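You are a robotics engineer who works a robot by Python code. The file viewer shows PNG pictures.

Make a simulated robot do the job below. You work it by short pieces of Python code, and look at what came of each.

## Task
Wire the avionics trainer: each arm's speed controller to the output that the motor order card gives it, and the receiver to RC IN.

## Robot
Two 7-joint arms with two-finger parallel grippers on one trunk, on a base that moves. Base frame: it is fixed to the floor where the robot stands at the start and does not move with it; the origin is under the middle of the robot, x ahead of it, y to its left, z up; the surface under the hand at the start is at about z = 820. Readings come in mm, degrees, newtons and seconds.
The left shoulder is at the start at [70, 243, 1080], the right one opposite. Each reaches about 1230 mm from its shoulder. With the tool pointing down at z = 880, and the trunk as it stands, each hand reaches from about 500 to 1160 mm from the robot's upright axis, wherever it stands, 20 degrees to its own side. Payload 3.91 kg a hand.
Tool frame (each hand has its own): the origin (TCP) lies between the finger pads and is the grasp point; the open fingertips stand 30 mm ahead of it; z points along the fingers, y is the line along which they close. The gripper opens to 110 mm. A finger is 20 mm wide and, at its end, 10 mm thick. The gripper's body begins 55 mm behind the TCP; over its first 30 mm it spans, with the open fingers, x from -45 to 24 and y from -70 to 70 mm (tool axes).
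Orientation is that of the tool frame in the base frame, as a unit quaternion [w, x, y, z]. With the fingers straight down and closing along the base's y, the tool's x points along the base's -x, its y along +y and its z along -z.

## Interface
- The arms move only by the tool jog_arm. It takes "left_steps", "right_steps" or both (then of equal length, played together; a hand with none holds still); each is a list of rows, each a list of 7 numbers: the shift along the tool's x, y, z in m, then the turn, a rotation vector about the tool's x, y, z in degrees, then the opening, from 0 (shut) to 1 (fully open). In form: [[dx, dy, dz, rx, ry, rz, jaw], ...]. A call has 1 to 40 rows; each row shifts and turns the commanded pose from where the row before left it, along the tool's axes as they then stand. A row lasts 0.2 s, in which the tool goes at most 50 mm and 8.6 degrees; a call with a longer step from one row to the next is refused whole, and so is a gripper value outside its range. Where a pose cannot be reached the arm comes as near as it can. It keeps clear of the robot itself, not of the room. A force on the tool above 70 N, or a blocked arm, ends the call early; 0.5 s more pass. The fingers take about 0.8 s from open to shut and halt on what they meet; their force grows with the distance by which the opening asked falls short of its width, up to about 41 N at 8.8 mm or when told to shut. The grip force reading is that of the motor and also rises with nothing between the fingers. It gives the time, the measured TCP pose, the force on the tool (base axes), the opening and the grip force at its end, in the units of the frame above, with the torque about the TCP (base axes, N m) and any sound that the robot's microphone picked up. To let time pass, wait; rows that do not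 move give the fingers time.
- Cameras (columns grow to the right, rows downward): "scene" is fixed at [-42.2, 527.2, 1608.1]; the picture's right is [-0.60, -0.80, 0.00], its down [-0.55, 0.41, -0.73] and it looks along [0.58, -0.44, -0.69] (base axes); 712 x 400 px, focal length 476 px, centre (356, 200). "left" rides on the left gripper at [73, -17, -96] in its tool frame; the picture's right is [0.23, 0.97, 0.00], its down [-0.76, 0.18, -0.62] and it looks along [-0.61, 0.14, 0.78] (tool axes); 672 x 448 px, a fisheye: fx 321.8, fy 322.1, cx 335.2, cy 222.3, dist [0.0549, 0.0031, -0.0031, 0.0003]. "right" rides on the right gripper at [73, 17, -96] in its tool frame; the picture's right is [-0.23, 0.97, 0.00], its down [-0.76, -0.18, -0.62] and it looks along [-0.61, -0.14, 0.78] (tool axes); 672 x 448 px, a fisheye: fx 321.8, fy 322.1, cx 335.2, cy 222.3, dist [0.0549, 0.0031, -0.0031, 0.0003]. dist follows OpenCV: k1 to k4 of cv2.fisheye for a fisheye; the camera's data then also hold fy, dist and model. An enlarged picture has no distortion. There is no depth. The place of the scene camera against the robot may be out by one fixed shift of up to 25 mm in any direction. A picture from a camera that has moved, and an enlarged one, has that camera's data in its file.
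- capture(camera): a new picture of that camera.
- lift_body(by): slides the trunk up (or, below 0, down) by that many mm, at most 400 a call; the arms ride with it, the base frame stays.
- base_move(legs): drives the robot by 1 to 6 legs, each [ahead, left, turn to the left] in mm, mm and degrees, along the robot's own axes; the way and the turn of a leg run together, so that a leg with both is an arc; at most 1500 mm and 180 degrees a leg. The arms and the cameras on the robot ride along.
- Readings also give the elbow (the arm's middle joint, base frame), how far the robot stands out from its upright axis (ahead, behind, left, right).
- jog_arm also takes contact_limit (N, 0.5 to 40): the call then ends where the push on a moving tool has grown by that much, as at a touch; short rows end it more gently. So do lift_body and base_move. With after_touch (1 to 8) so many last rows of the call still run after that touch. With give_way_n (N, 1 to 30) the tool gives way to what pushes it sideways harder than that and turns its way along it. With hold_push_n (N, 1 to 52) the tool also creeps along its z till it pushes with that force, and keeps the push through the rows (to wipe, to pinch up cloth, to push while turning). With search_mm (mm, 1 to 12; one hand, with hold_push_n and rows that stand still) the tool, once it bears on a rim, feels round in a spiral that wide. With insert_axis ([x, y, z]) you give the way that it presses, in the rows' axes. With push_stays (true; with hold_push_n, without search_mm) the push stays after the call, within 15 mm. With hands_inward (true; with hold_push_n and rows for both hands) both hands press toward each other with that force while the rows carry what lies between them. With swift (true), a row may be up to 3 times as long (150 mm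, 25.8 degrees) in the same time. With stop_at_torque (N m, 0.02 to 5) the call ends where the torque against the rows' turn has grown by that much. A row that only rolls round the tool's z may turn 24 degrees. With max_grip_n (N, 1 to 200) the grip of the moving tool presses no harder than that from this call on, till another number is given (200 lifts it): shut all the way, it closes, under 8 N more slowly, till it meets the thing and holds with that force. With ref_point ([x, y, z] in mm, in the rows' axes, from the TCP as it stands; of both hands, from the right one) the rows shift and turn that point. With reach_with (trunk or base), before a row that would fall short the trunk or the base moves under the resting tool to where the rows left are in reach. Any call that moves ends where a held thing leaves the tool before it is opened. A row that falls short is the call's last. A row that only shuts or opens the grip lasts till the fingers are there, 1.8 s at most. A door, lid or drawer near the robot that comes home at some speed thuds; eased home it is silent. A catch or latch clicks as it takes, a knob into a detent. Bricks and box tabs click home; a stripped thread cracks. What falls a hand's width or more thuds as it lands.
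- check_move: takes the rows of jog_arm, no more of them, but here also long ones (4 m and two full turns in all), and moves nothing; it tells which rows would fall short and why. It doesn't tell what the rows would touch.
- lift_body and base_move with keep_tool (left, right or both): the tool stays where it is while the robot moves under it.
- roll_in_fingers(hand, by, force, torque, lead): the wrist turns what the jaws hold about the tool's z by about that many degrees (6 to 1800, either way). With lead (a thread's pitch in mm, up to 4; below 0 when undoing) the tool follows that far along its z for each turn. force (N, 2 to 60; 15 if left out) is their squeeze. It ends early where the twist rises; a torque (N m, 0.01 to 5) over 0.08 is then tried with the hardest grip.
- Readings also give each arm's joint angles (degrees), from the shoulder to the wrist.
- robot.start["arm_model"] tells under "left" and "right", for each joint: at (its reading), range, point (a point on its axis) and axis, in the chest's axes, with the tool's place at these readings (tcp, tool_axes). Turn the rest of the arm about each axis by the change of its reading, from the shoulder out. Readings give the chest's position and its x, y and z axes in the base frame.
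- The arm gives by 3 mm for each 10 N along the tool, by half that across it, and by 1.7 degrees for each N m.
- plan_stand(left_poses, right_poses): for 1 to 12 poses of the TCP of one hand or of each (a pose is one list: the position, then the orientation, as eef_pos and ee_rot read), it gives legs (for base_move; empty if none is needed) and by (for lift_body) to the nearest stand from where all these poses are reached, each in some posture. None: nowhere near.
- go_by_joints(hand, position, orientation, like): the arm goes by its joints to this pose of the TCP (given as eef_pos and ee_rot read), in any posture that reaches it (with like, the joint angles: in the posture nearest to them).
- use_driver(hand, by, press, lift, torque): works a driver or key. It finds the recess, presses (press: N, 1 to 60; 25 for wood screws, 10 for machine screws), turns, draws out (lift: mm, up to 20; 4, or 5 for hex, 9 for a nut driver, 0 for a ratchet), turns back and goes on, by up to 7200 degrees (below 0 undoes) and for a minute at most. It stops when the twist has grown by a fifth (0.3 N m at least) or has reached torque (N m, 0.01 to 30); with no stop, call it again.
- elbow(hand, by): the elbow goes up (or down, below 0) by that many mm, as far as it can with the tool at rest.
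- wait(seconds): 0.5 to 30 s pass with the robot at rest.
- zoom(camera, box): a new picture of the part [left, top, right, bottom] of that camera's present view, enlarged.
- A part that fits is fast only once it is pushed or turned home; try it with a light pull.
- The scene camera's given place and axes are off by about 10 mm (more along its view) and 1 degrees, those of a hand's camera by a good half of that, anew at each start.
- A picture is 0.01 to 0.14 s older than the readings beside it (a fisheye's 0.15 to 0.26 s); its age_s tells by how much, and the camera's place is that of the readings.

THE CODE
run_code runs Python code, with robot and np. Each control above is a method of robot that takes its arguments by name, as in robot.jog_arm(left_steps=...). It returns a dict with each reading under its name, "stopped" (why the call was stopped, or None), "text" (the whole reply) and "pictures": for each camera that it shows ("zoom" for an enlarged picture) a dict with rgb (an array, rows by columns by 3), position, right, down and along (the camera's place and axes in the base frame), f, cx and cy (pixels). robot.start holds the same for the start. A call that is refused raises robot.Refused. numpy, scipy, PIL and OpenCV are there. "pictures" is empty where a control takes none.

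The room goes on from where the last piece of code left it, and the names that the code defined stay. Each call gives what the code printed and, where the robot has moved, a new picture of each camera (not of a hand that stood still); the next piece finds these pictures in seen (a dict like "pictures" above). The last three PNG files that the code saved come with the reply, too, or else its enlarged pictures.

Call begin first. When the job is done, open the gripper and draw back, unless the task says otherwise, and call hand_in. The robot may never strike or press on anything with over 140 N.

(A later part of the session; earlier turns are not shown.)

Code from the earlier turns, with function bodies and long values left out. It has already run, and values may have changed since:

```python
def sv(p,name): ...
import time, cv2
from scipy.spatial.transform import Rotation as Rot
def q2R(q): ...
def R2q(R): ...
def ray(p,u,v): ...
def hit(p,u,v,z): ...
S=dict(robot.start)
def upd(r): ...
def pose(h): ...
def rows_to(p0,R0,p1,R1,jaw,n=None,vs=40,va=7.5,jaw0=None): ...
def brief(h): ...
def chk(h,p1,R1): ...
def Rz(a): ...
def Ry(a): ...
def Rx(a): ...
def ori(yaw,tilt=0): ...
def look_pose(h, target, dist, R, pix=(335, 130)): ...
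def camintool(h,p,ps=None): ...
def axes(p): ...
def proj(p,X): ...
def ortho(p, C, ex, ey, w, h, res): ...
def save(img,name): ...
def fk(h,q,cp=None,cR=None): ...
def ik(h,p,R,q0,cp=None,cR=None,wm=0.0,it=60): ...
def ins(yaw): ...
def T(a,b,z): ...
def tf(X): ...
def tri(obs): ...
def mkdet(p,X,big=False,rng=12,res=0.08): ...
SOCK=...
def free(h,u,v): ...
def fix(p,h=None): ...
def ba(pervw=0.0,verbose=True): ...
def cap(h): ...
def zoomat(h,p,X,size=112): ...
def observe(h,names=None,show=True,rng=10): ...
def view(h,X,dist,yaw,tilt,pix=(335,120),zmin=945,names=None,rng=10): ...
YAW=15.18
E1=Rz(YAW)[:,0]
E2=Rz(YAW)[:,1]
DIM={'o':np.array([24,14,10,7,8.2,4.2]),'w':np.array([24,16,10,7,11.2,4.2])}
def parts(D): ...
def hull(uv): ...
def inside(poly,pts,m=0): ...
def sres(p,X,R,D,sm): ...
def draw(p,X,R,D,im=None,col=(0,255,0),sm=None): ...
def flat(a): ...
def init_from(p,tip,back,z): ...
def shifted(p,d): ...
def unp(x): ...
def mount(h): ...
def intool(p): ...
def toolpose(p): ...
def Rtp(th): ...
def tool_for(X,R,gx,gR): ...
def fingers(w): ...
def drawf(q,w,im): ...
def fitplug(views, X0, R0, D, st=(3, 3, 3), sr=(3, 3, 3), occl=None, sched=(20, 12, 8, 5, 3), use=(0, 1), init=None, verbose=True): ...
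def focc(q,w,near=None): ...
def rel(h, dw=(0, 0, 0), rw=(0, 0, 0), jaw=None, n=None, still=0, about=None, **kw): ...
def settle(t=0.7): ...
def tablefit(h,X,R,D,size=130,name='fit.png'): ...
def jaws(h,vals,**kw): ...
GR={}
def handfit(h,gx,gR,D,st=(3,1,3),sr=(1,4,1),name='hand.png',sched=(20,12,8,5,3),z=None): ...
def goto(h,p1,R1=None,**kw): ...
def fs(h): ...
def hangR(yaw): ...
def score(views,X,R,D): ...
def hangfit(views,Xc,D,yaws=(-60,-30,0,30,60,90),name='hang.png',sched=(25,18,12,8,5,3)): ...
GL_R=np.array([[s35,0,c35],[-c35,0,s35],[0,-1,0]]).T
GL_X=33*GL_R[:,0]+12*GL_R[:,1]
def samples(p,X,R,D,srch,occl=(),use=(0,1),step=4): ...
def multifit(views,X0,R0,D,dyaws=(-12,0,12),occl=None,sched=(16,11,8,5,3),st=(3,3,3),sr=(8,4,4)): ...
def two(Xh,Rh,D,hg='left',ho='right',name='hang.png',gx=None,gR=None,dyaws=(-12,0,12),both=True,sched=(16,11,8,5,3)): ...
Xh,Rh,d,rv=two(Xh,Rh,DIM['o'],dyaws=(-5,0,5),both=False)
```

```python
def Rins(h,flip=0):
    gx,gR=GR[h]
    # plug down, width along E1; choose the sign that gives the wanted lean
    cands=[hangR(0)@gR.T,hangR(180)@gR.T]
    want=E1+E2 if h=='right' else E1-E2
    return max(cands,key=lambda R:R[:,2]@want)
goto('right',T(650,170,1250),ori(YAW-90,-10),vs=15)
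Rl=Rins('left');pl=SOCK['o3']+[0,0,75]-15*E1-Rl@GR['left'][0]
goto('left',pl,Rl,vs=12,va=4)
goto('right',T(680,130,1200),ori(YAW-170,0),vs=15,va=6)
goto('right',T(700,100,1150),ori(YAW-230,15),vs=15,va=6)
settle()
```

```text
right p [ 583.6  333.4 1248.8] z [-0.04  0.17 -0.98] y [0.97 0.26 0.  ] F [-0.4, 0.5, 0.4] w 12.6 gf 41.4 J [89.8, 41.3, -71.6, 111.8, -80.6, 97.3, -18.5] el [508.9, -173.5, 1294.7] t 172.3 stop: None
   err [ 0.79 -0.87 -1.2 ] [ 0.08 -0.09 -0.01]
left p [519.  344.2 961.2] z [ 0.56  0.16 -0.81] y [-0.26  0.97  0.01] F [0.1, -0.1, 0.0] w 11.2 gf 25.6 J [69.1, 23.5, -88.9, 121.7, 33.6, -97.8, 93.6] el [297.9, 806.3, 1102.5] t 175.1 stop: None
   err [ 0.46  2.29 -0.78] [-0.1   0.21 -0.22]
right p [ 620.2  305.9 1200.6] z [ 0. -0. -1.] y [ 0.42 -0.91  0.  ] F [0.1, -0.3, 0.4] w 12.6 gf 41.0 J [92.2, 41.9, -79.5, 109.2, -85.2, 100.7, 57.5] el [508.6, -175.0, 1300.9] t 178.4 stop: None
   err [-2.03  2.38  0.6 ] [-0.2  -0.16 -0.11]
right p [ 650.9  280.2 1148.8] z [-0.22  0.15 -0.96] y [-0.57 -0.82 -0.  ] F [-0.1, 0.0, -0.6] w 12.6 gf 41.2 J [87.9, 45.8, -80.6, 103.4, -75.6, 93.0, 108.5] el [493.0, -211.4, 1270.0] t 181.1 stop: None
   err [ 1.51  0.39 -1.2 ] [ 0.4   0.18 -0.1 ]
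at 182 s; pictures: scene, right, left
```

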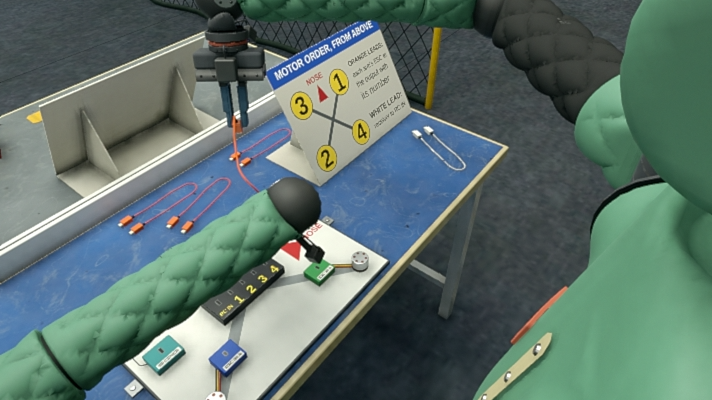

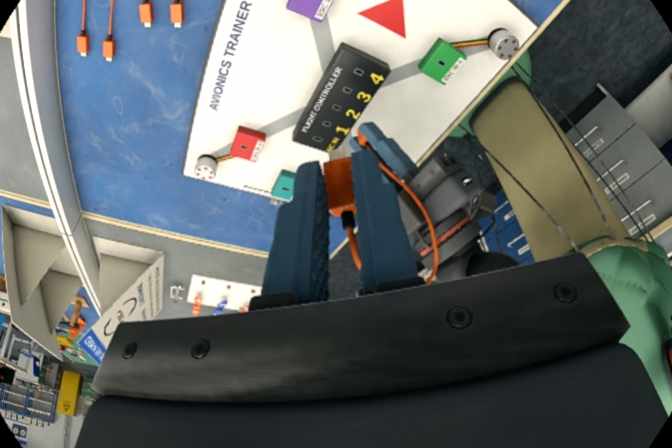

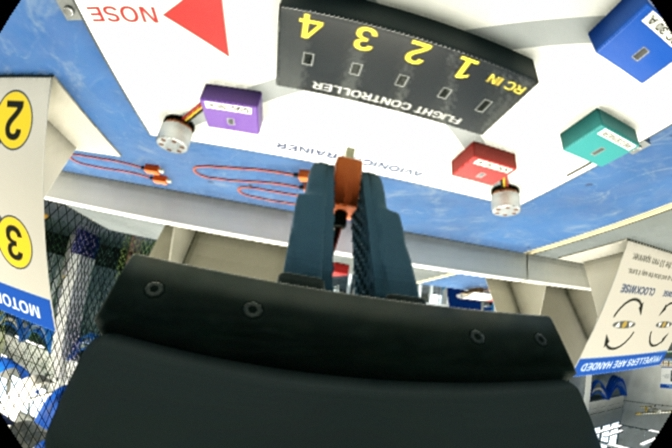

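```python
Rr=Rins('right');pr=SOCK['P']+[0,0,70]-Rr@GR['right'][0];print(tf(pr),tf(Rr[:,2]))
goto('right',pr+[0,0,110],Rr,vs=15,va=5)
goto('right',pr,Rr,vs=15,va=5)
settle()
z=robot.zoom(camera='scene',box=[170,90,370,290])
```

```text
[712.06  83.85 953.23] [ 0.    0.57 -0.82]
right p [ 662.4  267.2 1064.3] z [-0.14  0.55 -0.82] y [-0.97 -0.26 -0.01] F [0.3, 0.1, 0.5] w 12.6 gf 40.3 J [76.2, 54.1, -77.6, 106.7, -75.4, 66.3, 137.1] el [441.4, -280.5, 1204.7] t 183.9 stop: None
   err [-2.86 -0.18  1.07] [ 0.28 -0.34 -0.44]
right p [667.  266.3 952.1] z [-0.15  0.55 -0.82] y [-0.96 -0.27  0.  ] F [0.7, 0.5, 0.1] w 12.6 gf 40.7 J [69.2, 52.7, -79.9, 103.2, -79.1, 61.3, 131.8] el [439.9, -271.1, 1159.9] t 185.9 stop: None
   err [ 1.74 -1.08 -1.13] [-0.12  0.11  0.14]
at 187 s; pictures: scene, right, 319_zoom.png
```

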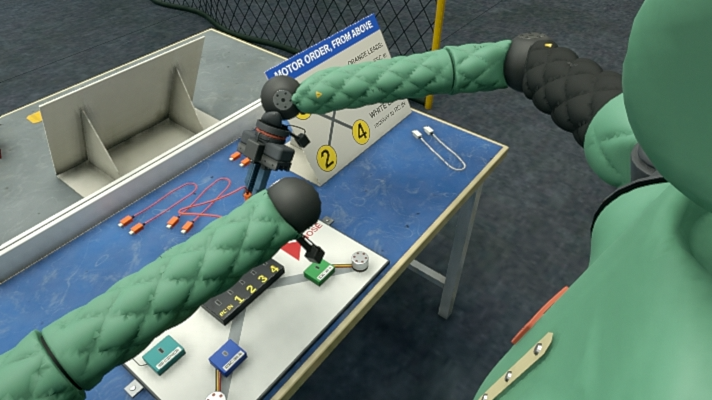

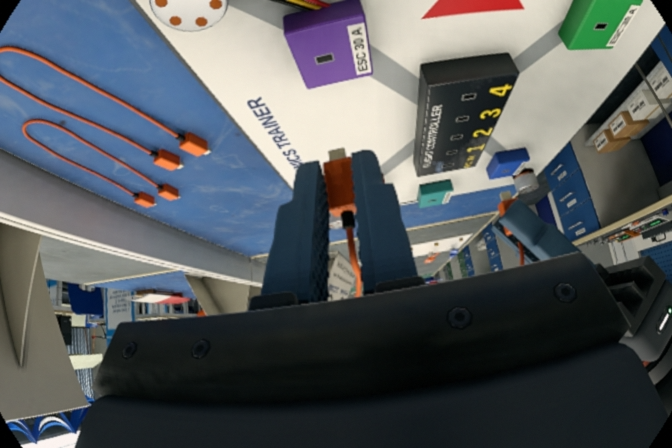

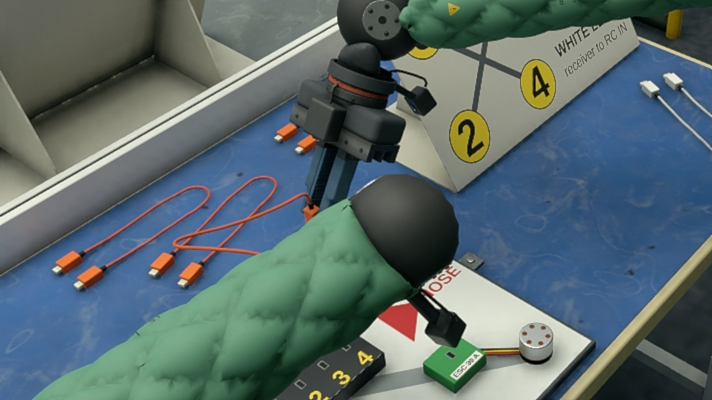

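```python
def pin(z,n,rng=3.5):
    Xd,sc,im=mkdet(z,SOCK[n],n in('rc','rx'),rng)
    d=Xd-z['position'];d/=np.linalg.norm(d);e=SOCK[n]-Xd;e=e-d*(d@e)
    q=dict(z)
    if sc>0.6: q['position']=z['position']+e
    print('pin',z['cam'],n,'shift',e,'score %.2f'%sc)
    return q
def sockpoly(n,inner=True):
    L=(12 if n in('rc','rx') else 9)/2;W=2.5
    if not inner: L+=.8;W+=.8
    return np.array([SOCK[n]+a*L*E1+b*W*E2 for a,b in((-1,-1),(-1,1),(1,1),(1,-1))])
def occ_of(z,h,tp,w):
    t,Rt=tp;out=[]
    for F in fingers(w):
        uv=proj(z,t+F@Rt.T);out.append(uv[hull(uv)])
    return out
def align(h,n,D,others=None,name='al.png',sched=(14,9,6,4,3),pins=True):
    ho='left' if h=='right' else 'right'
    p=cap(h);t,Rt=toolpose(p);gx,gR=GR[h];X0=t+Rt@gx;R0=Rt@gR
    C=SOCK[n]+[0,0,max(8,(X0[2]-SOCK[n][2])/2+4)]
    z=zoomat(h,p,C,112)
    if pins: z=pin(z,n)
    t,Rt=toolpose(z);X0=t+Rt@gx;views=[z];w=S[h+'_gripper_width']+1
    for o in ([ho] if others is None else others):
        zz=zoomat(o,cap(o),C,64 if o!='scene' else 36)
        views.append(pin(zz,n) if pins else zz)
    occ=[occ_of(v,h,(t,Rt),w) for v in views]
    X,R,sm=fitplug(views,X0,R0,D,st=(1.5,1.5,1.5),sr=(1,1.5,1.5),occl=occ,sched=sched)
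    ims=[]
    for v,s in zip(views,sm):
        im=draw(v,X,R,D,sm=s)
        cv2.polylines(im,[np.round(proj(v,sockpoly(n))*16).astype(np.int32)],True,(0,255,255),1,cv2.LINE_AA,4)
        if im.shape[0]!=672: im=cv2.resize(im,None,fx=672/im.shape[0],fy=672/im.shape[0])
        ims.append(im)
    save(np.hstack(ims),name)
    tip=X+7*R[:,0];Rg=max([hangR(0),hangR(180)],key=lambda Q:Q[:,1]@R[:,1]);rv=np.degrees(Rot.from_matrix(Rg@R.T).as_rotvec())
    g=(Rt.T@(X-t),Rt.T@R)
    print('tip-socket (e1,e2,z)',tf(tip-SOCK[n]),'turn needed (e1,e2,z)',tf(rv),'in tool',g[0],'theta %.1f'%np.degrees(np.arctan2(g[1][0,0],g[1][2,0])))
    return tip-SOCK[n],rv,g
pr=SOCK['P']+[0,0,14]-Rr@GR['right'][0]
goto('right',pr,Rr,vs=10);settle()
e,rv,g=align('right','P',DIM['o'])
```

```text
right p [663.8 268.3 897. ] z [-0.15  0.55 -0.82] y [-0.96 -0.27  0.  ] F [-0.1, -0.6, -1.3] w 12.6 gf 41.2 J [65.8, 51.5, -81.0, 101.1, -81.0, 58.3, 129.7] el [435.2, -260.4, 1134.0] t 188.3 stop: None
   err [-1.46  0.92 -0.23] [-0.09  0.09  0.23]
pin right P shift [0.68 0.61 0.79] score 0.84
pin left P shift [0.56 0.85 0.92] score 0.94
fit dx [-0.25  0.08  0.56 -0.09 -1.22  0.95] sd [0.03 0.02 0.03 0.38 0.21 0.2 ] n [84, 90] med 0.30
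tip-socket (e1,e2,z) [-0.18  0.64  7.86] turn needed (e1,e2,z) [ 1.23  0.72 -0.48] in tool [ 1.95  0.57 38.62] theta 35.8
at 189 s; pictures: scene, right, al.png
```

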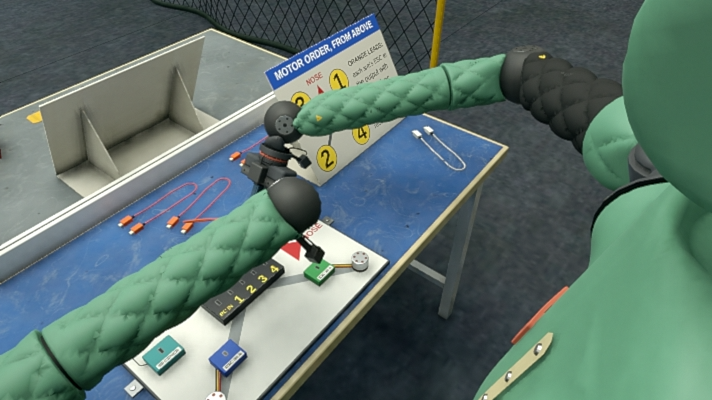

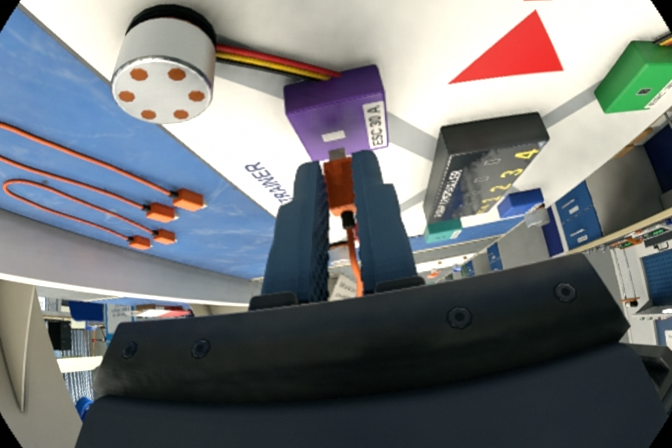

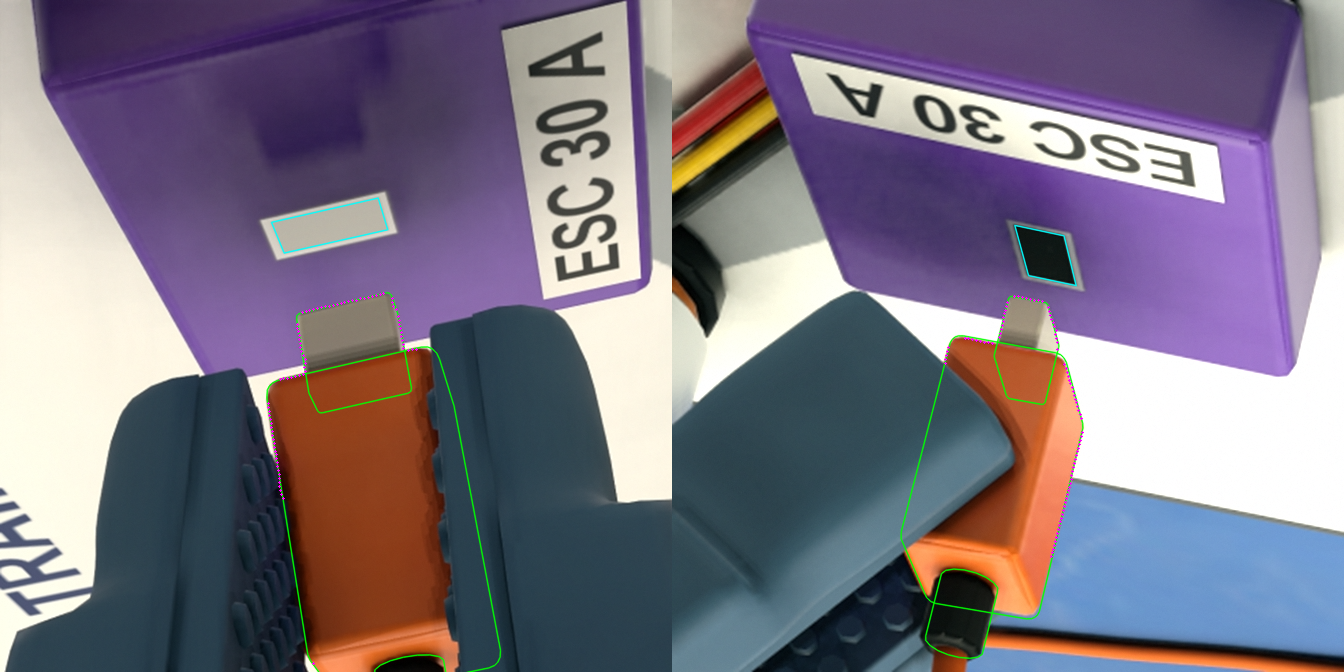

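```python
def tipt(h): return GR[h][0]+7*GR[h][1][:,0]
def correct(h,e,rv,zt,k=(1,.5,1)):
    rv=tf(rv)*np.array(k);rv=T(*rv)
    rel(h,-e+[0,0,zt],rv,about=tipt(h),n=3);settle(0.6)
GR['right']=(g[0],GR['right'][1])
correct('right',e,rv,2.5,(.8,.3,.5))
e,rv,g=align('right','P',DIM['o'])
```

```text
pin right P shift [0.22 0.38 0.6 ] score 0.85
pin left P shift [0.56 1.   0.92] score 0.80
fit dx [ 0.09  0.03 -0.45 -0.62 -0.84  0.99] sd [0.03 0.03 0.02 0.34 0.22 0.16] n [85, 94] med 0.34
tip-socket (e1,e2,z) [ 0.17 -0.04  4.24] turn needed (e1,e2,z) [ 0.03  0.78 -0.43] in tool [ 1.64  0.53 38.95] theta 35.4
at 190 s; pictures: scene, right, al.png
```

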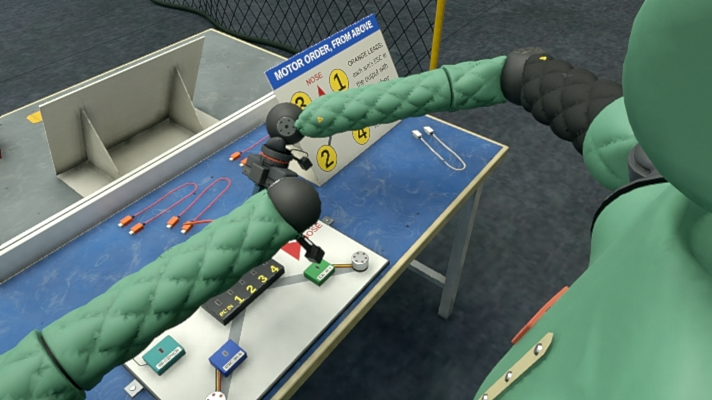

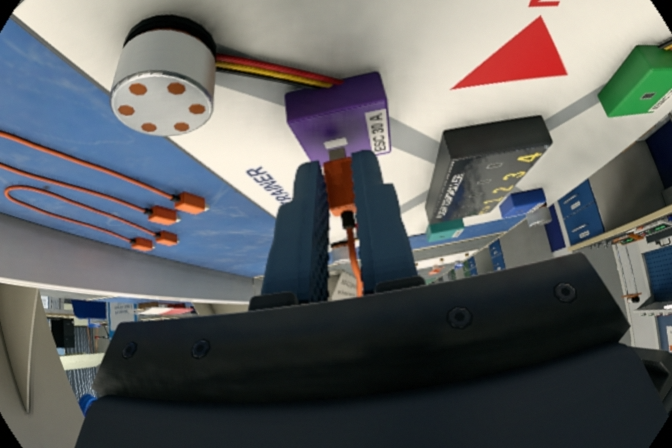

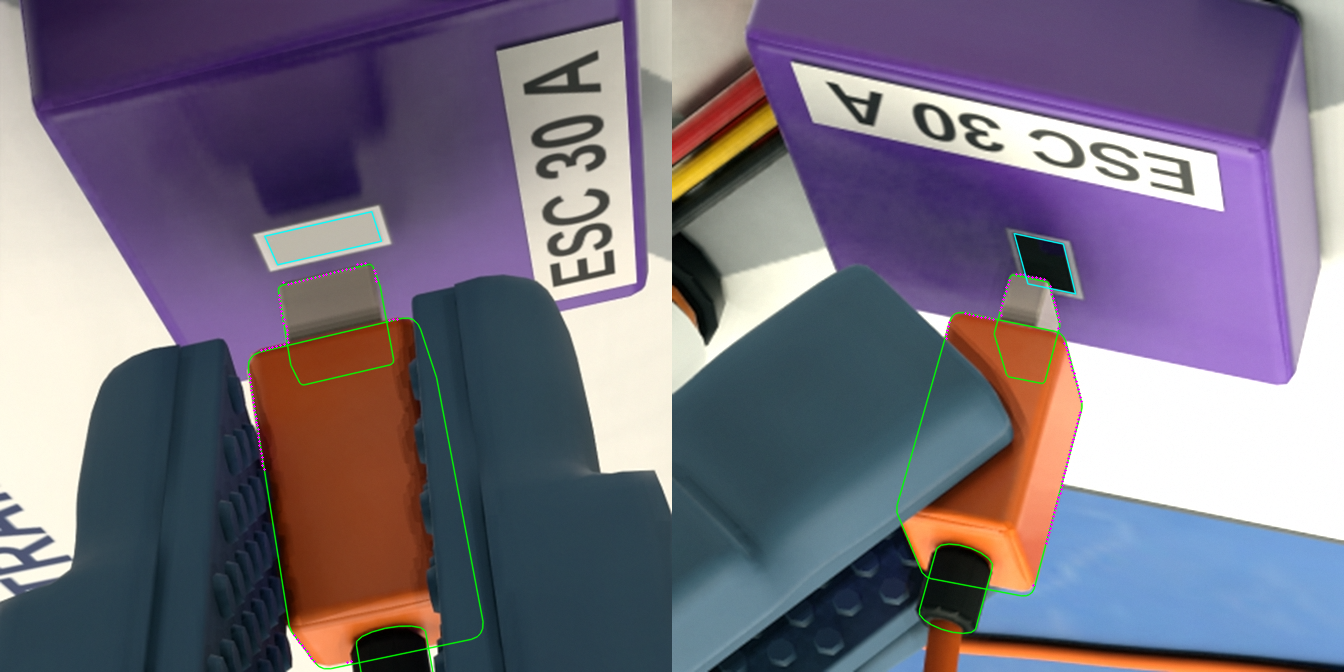

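```python
def sound(r): 
    return [l for l in r['text'].split('\n') if 'sound' in l.lower() or 'click' in l.lower() or 'heard' in l.lower() or 'mean' in l.lower()]
r=rel('right',[0,0,-8],n=10,contact_limit=5.0);print(r['stopped'],sound(r));r=settle(0.6);brief('right');print(sound(r))
e,rv,g=align('right','P',DIM['o'],pins=False)
```

```text
stopped in row 5 (right hand): the force on the tool changed by as much as was asked; the commanded pose now lies on the row's line, as far along as the tool got []
right p [664.3 267.3 890.5] z [-0.15  0.55 -0.82] y [-0.97 -0.26  0.  ] F [0.9, -1.9, 0.1] w 12.6 gf 40.0 J [65.9, 51.7, -81.9, 100.9, -80.3, 57.0, 129.3] el [438.5, -266.3, 1132.2] t 192.4 stop: None
['left_mean force: [-0.07, 0.23, 0.01]', 'right_mean force: [0.56, -2.08, -0.91]']
fit dx [-0.37 -0.1   0.63  0.3   0.32  1.21] sd [0.04 0.03 0.04 0.52 0.29 0.16] n [84, 55] med 0.59
tip-socket (e1,e2,z) [ 1.18 -0.45  0.18] turn needed (e1,e2,z) [-0.89  0.9   0.57] in tool [ 2.26  0.67 37.96] theta 34.2
at 192 s; pictures: scene, right, al.png
```

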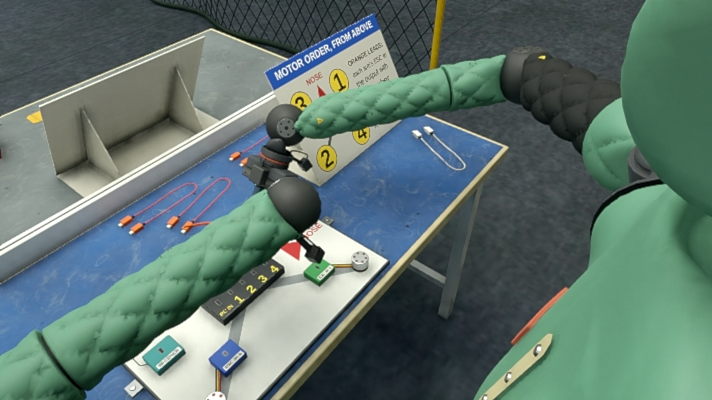

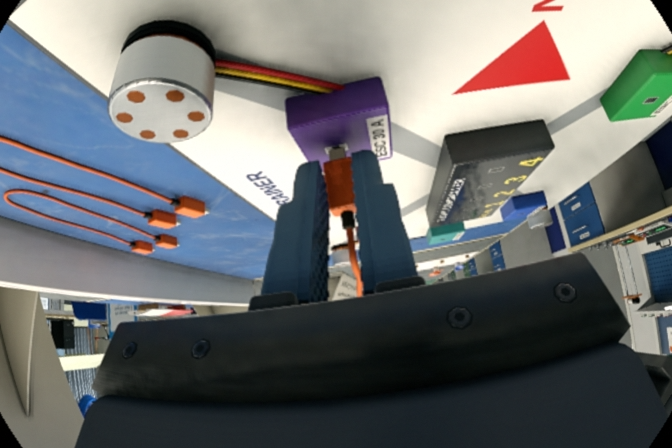

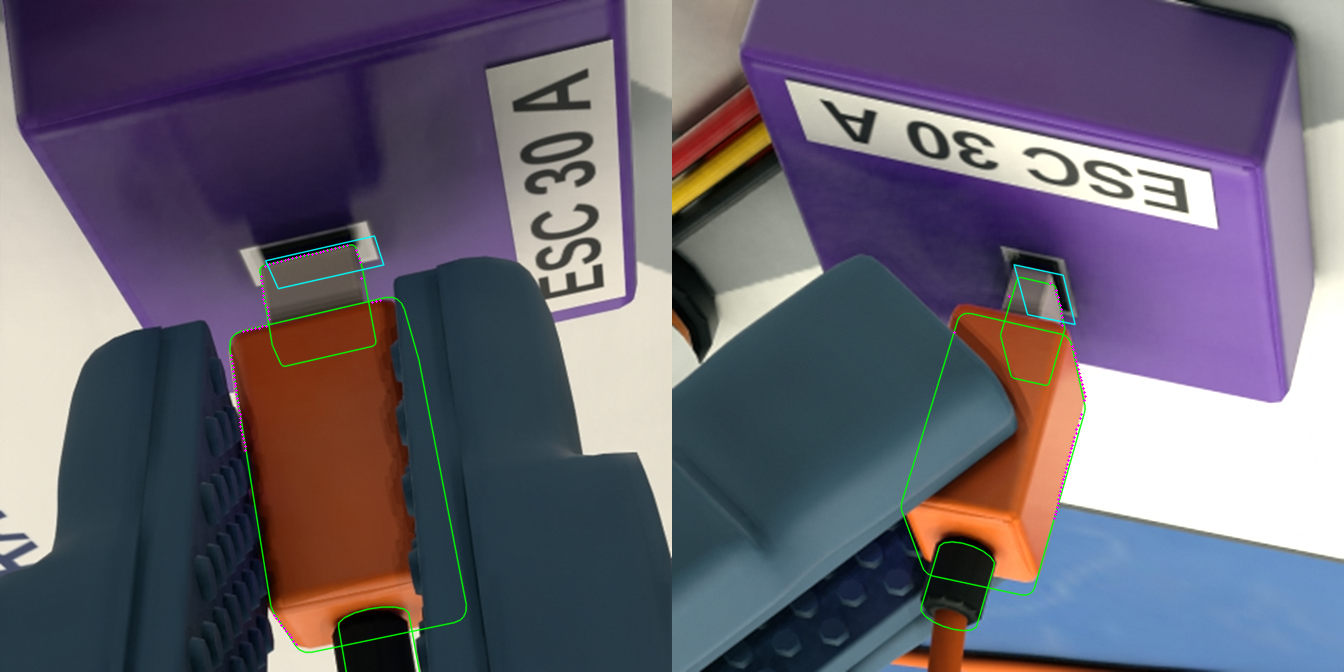

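```python
def pin(z,n,rng=3.5,thr=0.4):
    Xd,sc,im=mkdet(z,SOCK[n],n in('rc','rx'),rng)
    d=Xd-z['position'];d/=np.linalg.norm(d);e=SOCK[n]-Xd;e=e-d*(d@e)
    q=dict(z)
    if sc>thr: q['position']=z['position']+e
    print('pin',z['cam'],n,'shift',e,'score %.2f'%sc)
    return q
e,rv,g=align('right','P',DIM['o'])
r=settle(1.5);print(sound(r),S['right_wrist_torque'])
z=zoomat('left',cap('left'),SOCK['P']+[0,0,3],30);save(z['rgb'],'zl.png')
```

```text
pin right P shift [-1.18  0.24  0.75] score 0.67
pin left P shift [0.56 0.81 0.92] score 0.60
fit dx [-0.34 -0.11  0.51 -0.46 -0.79  1.17] sd [0.03 0.03 0.02 0.33 0.22 0.14] n [85, 86] med 0.26
tip-socket (e1,e2,z) [0.09 0.07 0.91] turn needed (e1,e2,z) [ 0.21  0.87 -0.18] in tool [ 2.18  0.67 38.05] theta 35.3
['left_mean force: [-0.18, -0.05, 0.06]', 'right_mean force: [0.39, -2.36, -0.36]'] [-0.13, -0.01, 0.01]
at 194 s; pictures: scene, al.png, zl.png
```

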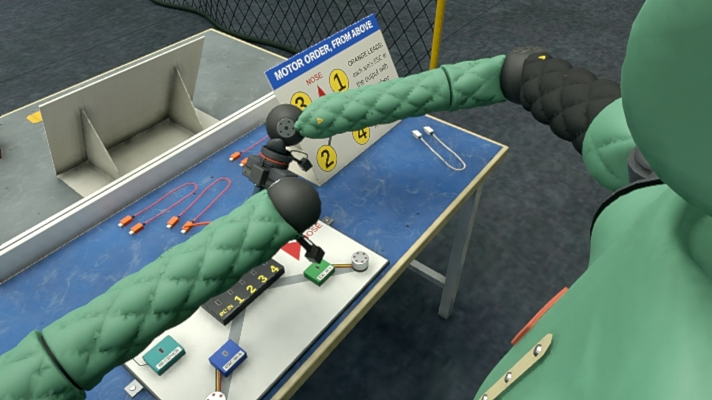

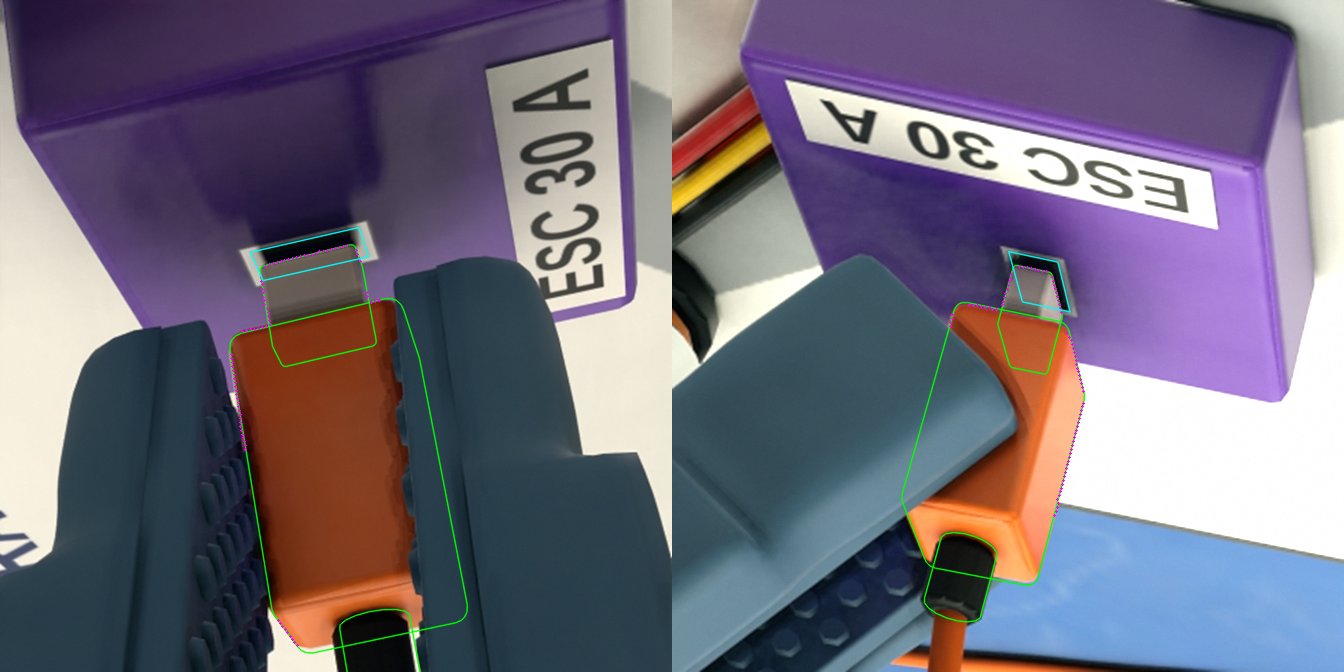

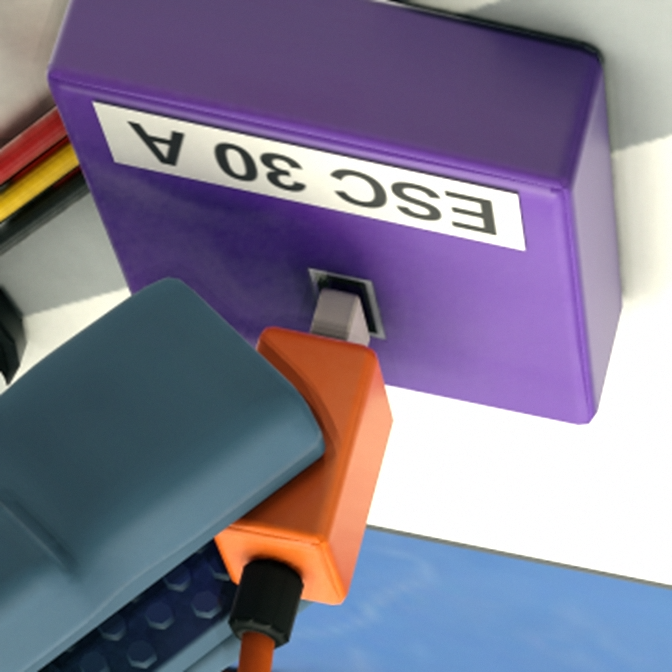

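```python
z0=pose('right')[0][2]
r=rel('right',[0,0,-10]-0.3*E2,n=14,contact_limit=12.0);print(r['stopped'],sound(r));brief('right');r=settle(0.6);brief('right');print(sound(r),S['right_wrist_torque'],pose('right')[0][2]-z0)
z=zoomat('left',cap('left'),SOCK['P']+[0,0,8],50);save(z['rgb'],'zl.png')
```

```text
None ['heard: snap']
right p [664.5 267.5 882.6] z [-0.15  0.56 -0.82] y [-0.97 -0.26  0.  ] F [-0.4, -1.9, 7.3] w 12.6 gf 41.2 J [65.3, 51.5, -81.9, 100.3, -80.1, 56.5, 128.5] el [438.1, -268.5, 1130.5] t 197.2 stop: None
right p [664.5 267.6 882.4] z [-0.15  0.56 -0.82] y [-0.97 -0.26  0.  ] F [0.3, -2.3, 6.0] w 12.6 gf 40.9 J [65.3, 51.5, -81.9, 100.3, -80.2, 56.6, 128.5] el [438.1, -268.5, 1130.5] t 197.8 stop: None
['left_mean force: [-0.08, 0.16, 0.1]', 'right_mean force: [-0.66, -2.39, 7.07]'] [0.09, 0.03, 0.05] -8.100000000000023
at 198 s; pictures: scene, right, zl.png
```

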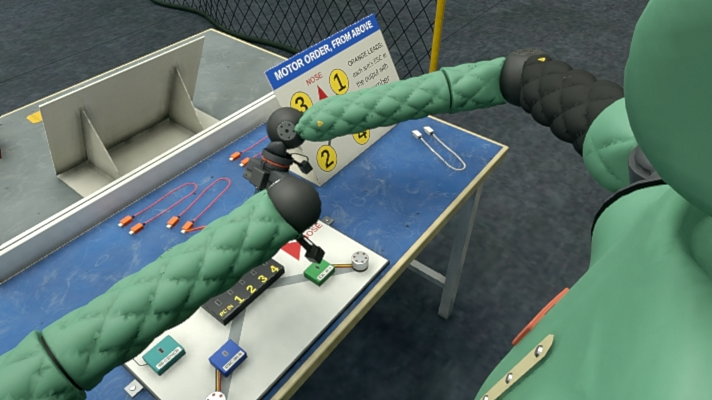

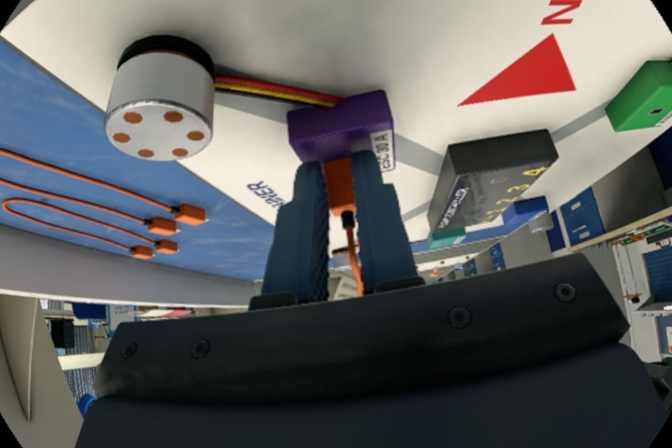

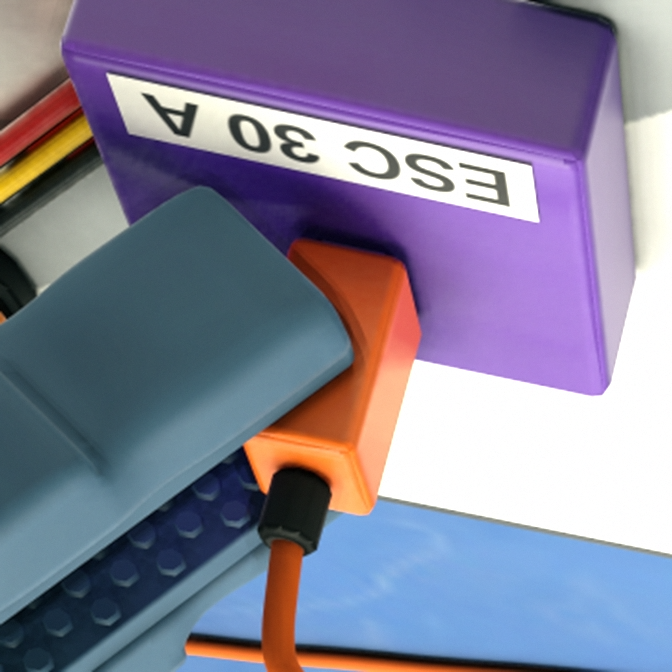

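```python
def mf(h,t=0.6):
    r=settle(t);return np.array(r[h+'_mean force']) if h+'_mean force' in r else np.array(r[h+'_wrist_force'])
def step(h,dz,dxy=(0,0,0)):
    r=rel(h,np.array([0,0,dz])+np.array(dxy),n=2);s=sound(r);F=mf(h);print('dz',dz,'z',pose(h)[0][2],'F',F,s);return F
step('right',-1.2)
for i in range(8):
    F=step('right',0.8)
    if F[2]<-1.5: break
```

```text
dz -1.2 z 882.5 F [-0.37 -2.48  8.37] []
dz 0.8 z 882.5 F [-0.11 -2.25  5.94] []
dz 0.8 z 882.5 F [ 0.4  -2.66  5.78] []
dz 0.8 z 882.5 F [ 0.36 -2.52  3.72] []
dz 0.8 z 882.6 F [ 1.   -1.75  2.17] []
dz 0.8 z 882.6 F [-0.88 -0.62 -0.9 ] []
dz 0.8 z 882.6 F [-1.58 -0.59 -1.53] []
at 206 s; pictures: scene
```

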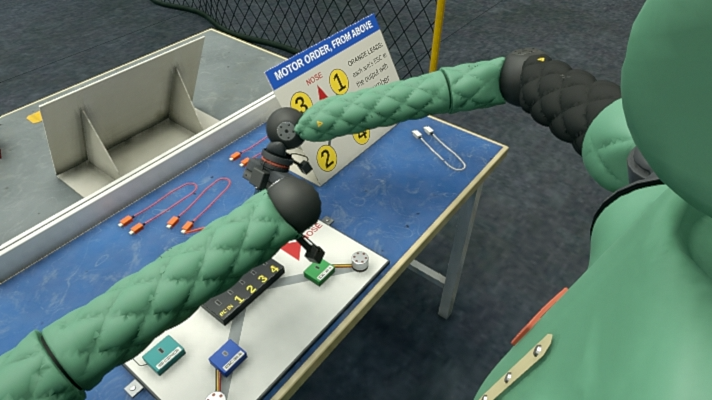

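```python
step('right',-2.0)
jaws('right',[0.08,0.14,0.2,0.26,0.3,0.3,0.3])
p,R=pose('right')
goto('right',p-60*R[:,2],R,vs=10)
goto('right',T(670,30,960),ori(YAW+95,28),jaw=0.8,vs=15)
Rl=Rins('left');pl=SOCK['o3']+[0,0,15]-Rl@GR['left'][0]
goto('left',pl+[0,0,25],Rl,vs=12);goto('left',pl,Rl,vs=8);settle()
e,rv,g=align('left','o3',DIM['o'])
```

```text
dz -2.0 z 882.5 F [-1.77 -0.85  2.32] []
right p [673.8 233.3 930.3] z [-0.15  0.56 -0.82] y [-0.96 -0.26  0.  ] F [-1.0, 0.5, -0.7] w 32.7 gf 0.2 J [67.3, 55.0, -79.7, 102.1, -77.2, 60.3, 127.5] el [422.4, -291.2, 1153.4] t 211.5 stop: None
   err [-0.01 -2.46 -0.51] [ 0.05 -0.17  0.04]
right p [638.5 204.7 960.7] z [-0.17  0.44 -0.88] y [-0.94 -0.34  0.01] F [-0.5, -0.3, 0.0] w 88.3 gf 0.0 J [70.5, 58.2, -80.9, 108.2, -80.7, 66.8, 129.5] el [409.3, -313.3, 1178.5] t 212.6 stop: None
   err [-0.27  0.31  0.7 ] [ 0.17  0.46 -0.35]
left p [532.7 346.6 927.4] z [ 0.56  0.17 -0.81] y [-0.26  0.96  0.02] F [-0.7, 0.6, 0.4] w 11.2 gf 24.5 J [68.0, 23.4, -90.5, 118.8, 31.4, -95.2, 93.3] el [299.6, 798.7, 1089.3] t 213.9 stop: None
   err [-0.31  0.76  0.42] [0.44 0.02 0.07]
left p [533.7 346.2 901.8] z [ 0.56  0.16 -0.81] y [-0.27  0.96  0.  ] F [0.2, 0.3, 1.3] w 11.2 gf 24.8 J [66.2, 23.5, -91.3, 117.6, 29.3, -93.5, 93.5] el [289.0, 800.6, 1073.4] t 214.9 stop: None
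   err [ 0.69  0.36 -0.18] [-0.33  0.03  0.19]
pin left o3 shift [-0.32  0.67 -0.01] score 0.93
pin right o3 shift [-0.61 -0.04  0.4 ] score 0.95
fit dx [ 0.21  0.48  0.11  0.2  -0.13  1.  ] sd [0.05 0.05 0.04 0.53 0.38 0.45] n [63, 40] med 0.39
tip-socket (e1,e2,z) [ 0.62 -1.02  8.15] turn needed (e1,e2,z) [0.39 0.89 0.03] in tool [ 9.82 -0.13 34.04] theta 35.0
at 216 s; pictures: scene, right, left, al.png
```

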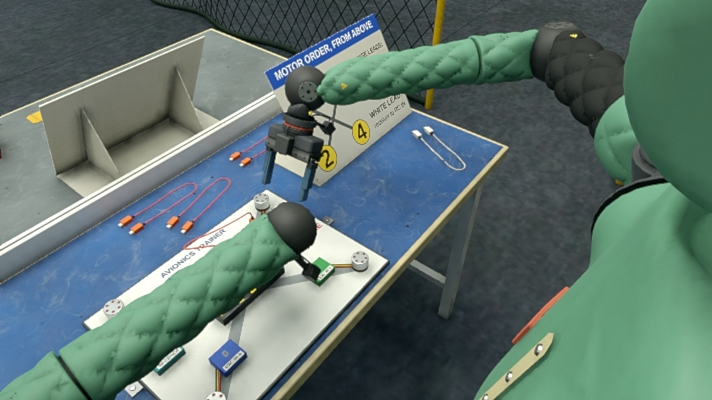

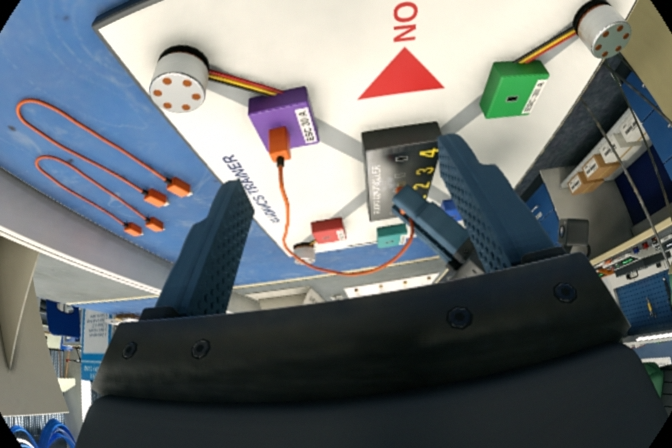

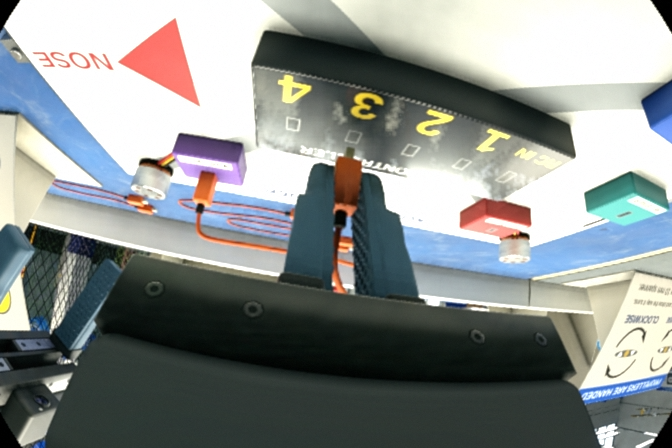

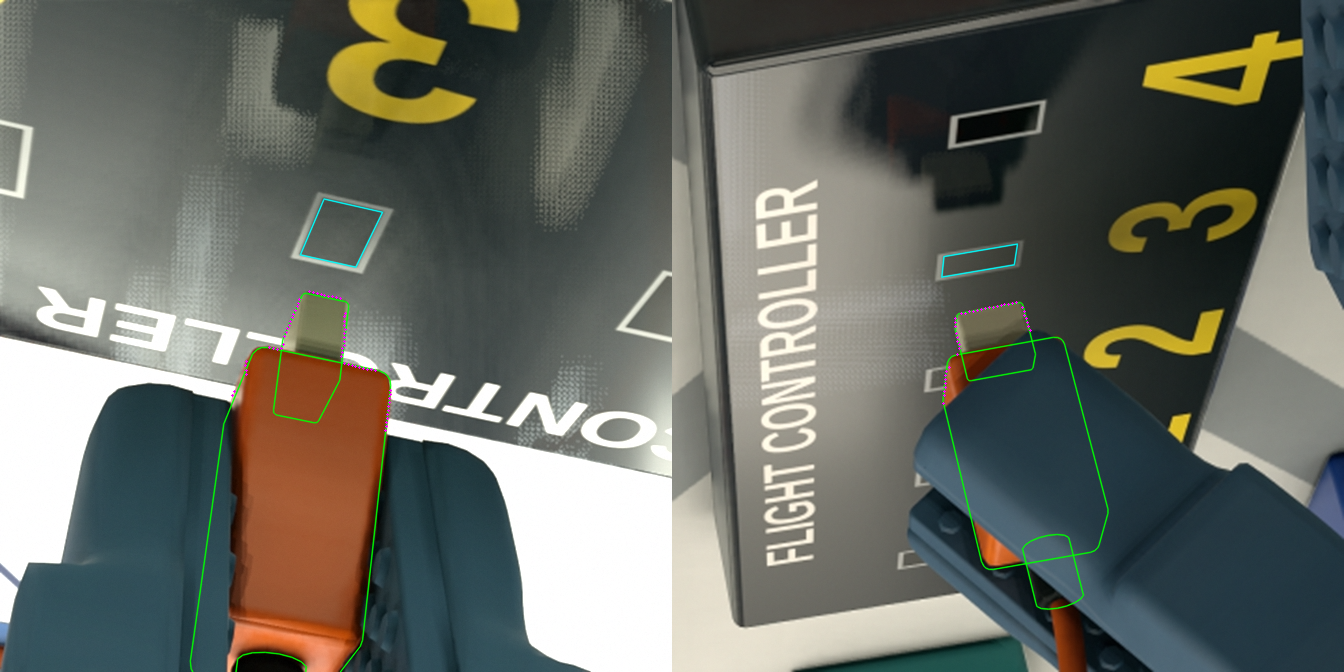

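```python
GR['left']=(g[0],GR['left'][1])
correct('left',e,rv,3.0,(.5,.8,.5))
e,rv,g=align('left','o3',DIM['o'])
def push(h,e,lim=12.0,extra=2.5):
    depth=e[2]+7+extra
    z0=pose(h)[0][2]
    r=rel(h,[-e[0]*.7,-e[1]*.7,-2.0],n=3,contact_limit=lim)
    r=rel(h,[0,0,-(depth-2)],n=int(depth*1.3),contact_limit=lim);s=sound(r);st=r['stopped']
    F=mf(h);print('push',st,s,'sank %.1f of %.1f'%(z0-pose(h)[0][2],e[2]+7),'F',tf(F));return s,F
if np.hypot(*e[:2])<0.7: s,F=push('left',e)
z=zoomat('right',cap('right'),SOCK['o3']+[0,0,8],50);save(z['rgb'],'zl.png')
```

```text
pin left o3 shift [-0.05 -0.51 -0.42] score 0.64
pin right o3 shift [-0.63 -0.06  0.39] score 0.87
fit dx [-0.48 -0.81  0.11  0.27  0.08  1.07] sd [0.06 0.06 0.04 0.51 0.37 0.53] n [58, 33] med 0.56
tip-socket (e1,e2,z) [-0.11  0.3   2.74] turn needed (e1,e2,z) [0.08 0.23 0.12] in tool [10.19 -0.23 33.17] theta 34.9
push None ['heard: snap'] sank 11.1 of 9.7 F [-2.99  4.24  9.17]
at 222 s; pictures: scene, left, al.png, zl.png
```

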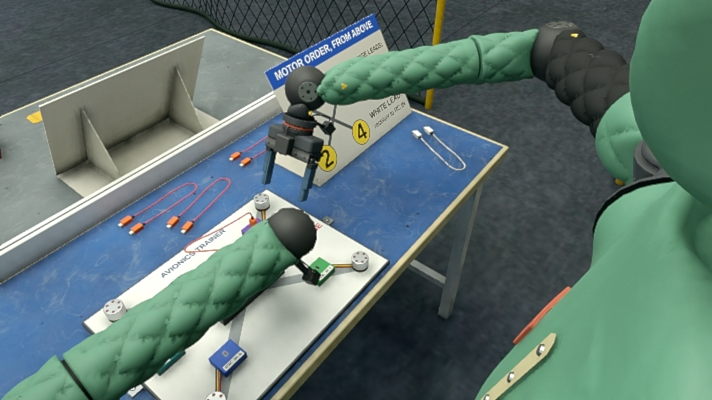

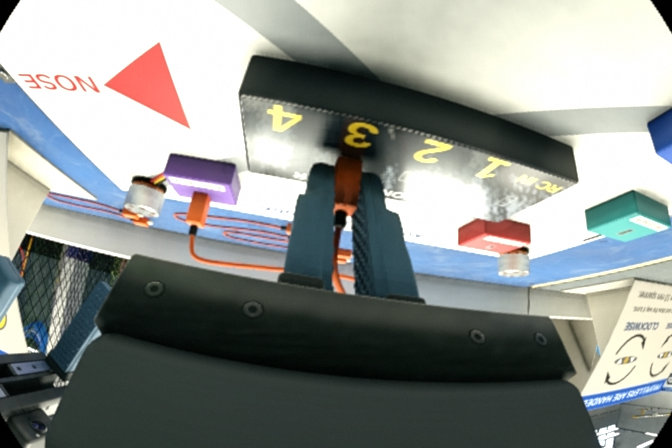

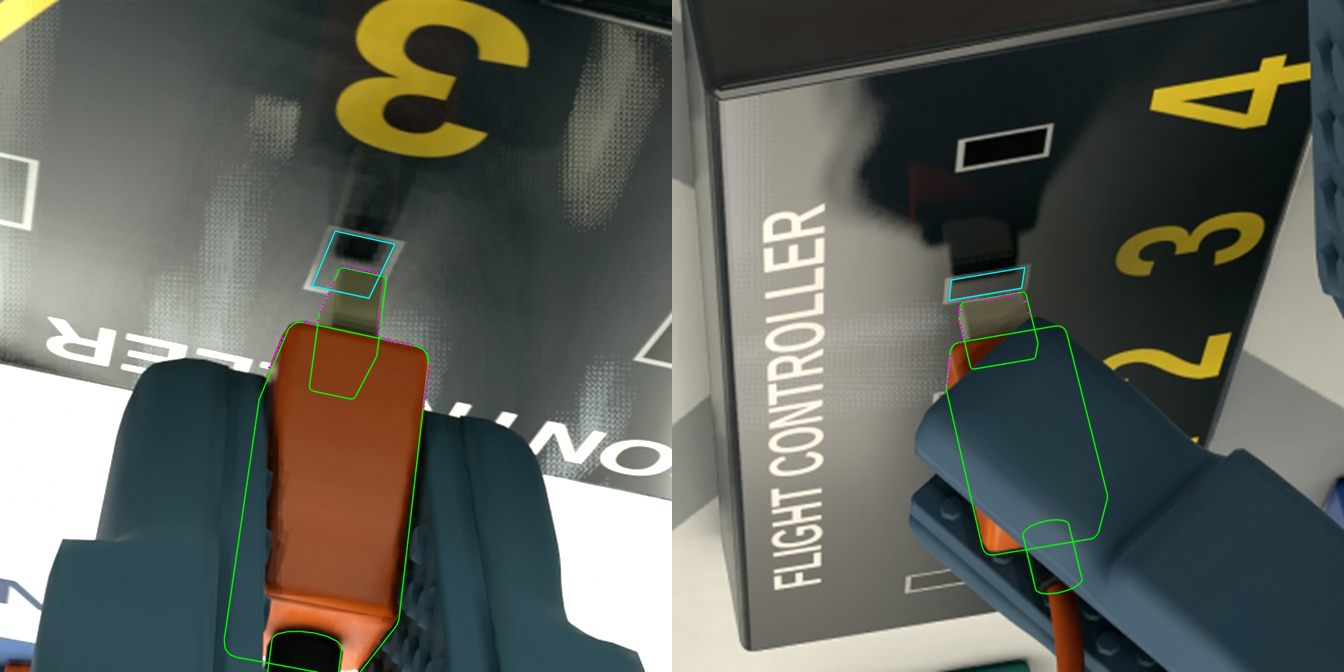

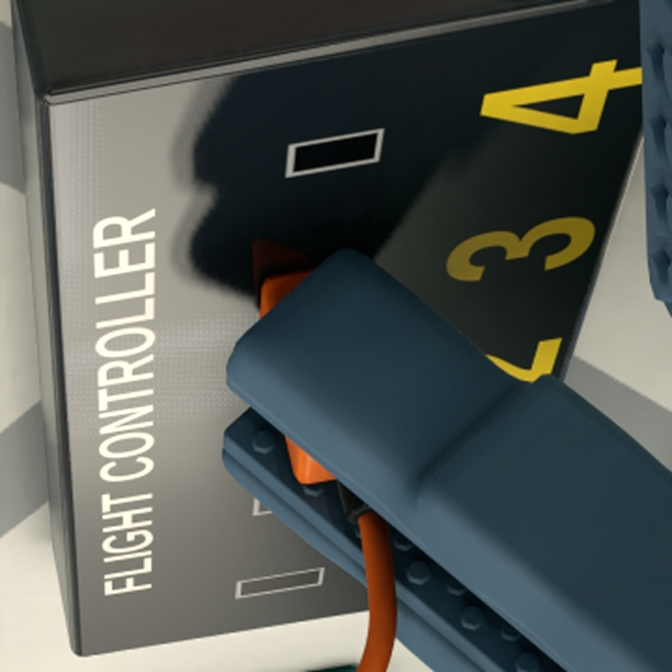

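```python
def pulltest(h):
    F=mf(h);z0=pose(h)[0][2]
    for i in range(10):
        F=step(h,1.2 if F[2]>3 else 0.7,[F[0]*.12,F[1]*.12,0])
        if F[2]<-1.5: break
    print('rise',pose(h)[0][2]-z0)
    for i in range(3):
        F=step(h,-1.5,[F[0]*.12,F[1]*.12,0])
        if F[2]>1: break
def release(h,w,back=60):
    v=np.arange(0.05,w+.01,0.05).tolist();jaws(h,v+[w,w,w]);p,R=pose(h);goto(h,p-back*R[:,2],R,vs=10)
pulltest('left')
release('left',0.2)
goto('left',T(500,330,1040),ori(YAW-35,15),jaw=0.8)
settle()
z=robot.zoom(camera='scene',box=[130,180,330,330])
```

```text
dz 1.2 z 886.6 F [-1.85  1.22  5.54] []
dz 1.2 z 886.6 F [-1.59  0.91  2.86] []
dz 0.7 z 886.6 F [-0.56  2.46  2.97] []
dz 0.7 z 886.6 F [2.92 0.77 1.31] []
dz 0.7 z 886.6 F [ 1.44 -1.94  0.11] []
dz 0.7 z 886.7 F [ 1.49 -2.89 -0.14] []
dz 0.7 z 886.7 F [ 1.49 -3.19 -0.74] []
dz 0.7 z 888.0 F [-1.67  0.83 -1.32] []
dz 0.7 z 888.5 F [-1.39  1.64 -1.33] []
dz 0.7 z 889.8 F [-1.77  2.47 -1.34] []
rise 3.199999999999932
dz -1.5 z 889.8 F [ 1.75  1.16 -0.06] []
dz -1.5 z 889.8 F [-0.77  0.21  0.92] []
dz -1.5 z 889.8 F [-1.39  0.15  6.25] []
left p [499.1 339.7 936.5] z [ 0.56  0.15 -0.82] y [-0.26  0.97  0.  ] F [-0.8, 0.0, 0.0] w 21.9 gf 0.0 J [67.0, 23.6, -89.8, 122.7, 31.8, -98.0, 94.7] el [294.0, 802.8, 1078.6] t 241.8 stop: None
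   err [-1.51  1.81 -2.75] [-0.25 -0.4  -0.57]
left p [ 397.3  446.  1040.5] z [ 0.25 -0.08 -0.97] y [0.33 0.94 0.  ] F [0.9, -0.4, 0.3] w 87.5 gf 0.0 J [76.2, 42.6, -82.2, 136.3, 68.4, -88.3, 57.8] el [196.7, 940.4, 1180.3] t 243.5 stop: None
   err [ 1.16 -3.41  0.5 ] [ 0.23 -0.08  0.34]
at 244 s; pictures: scene, left, 433_zoom.png
```

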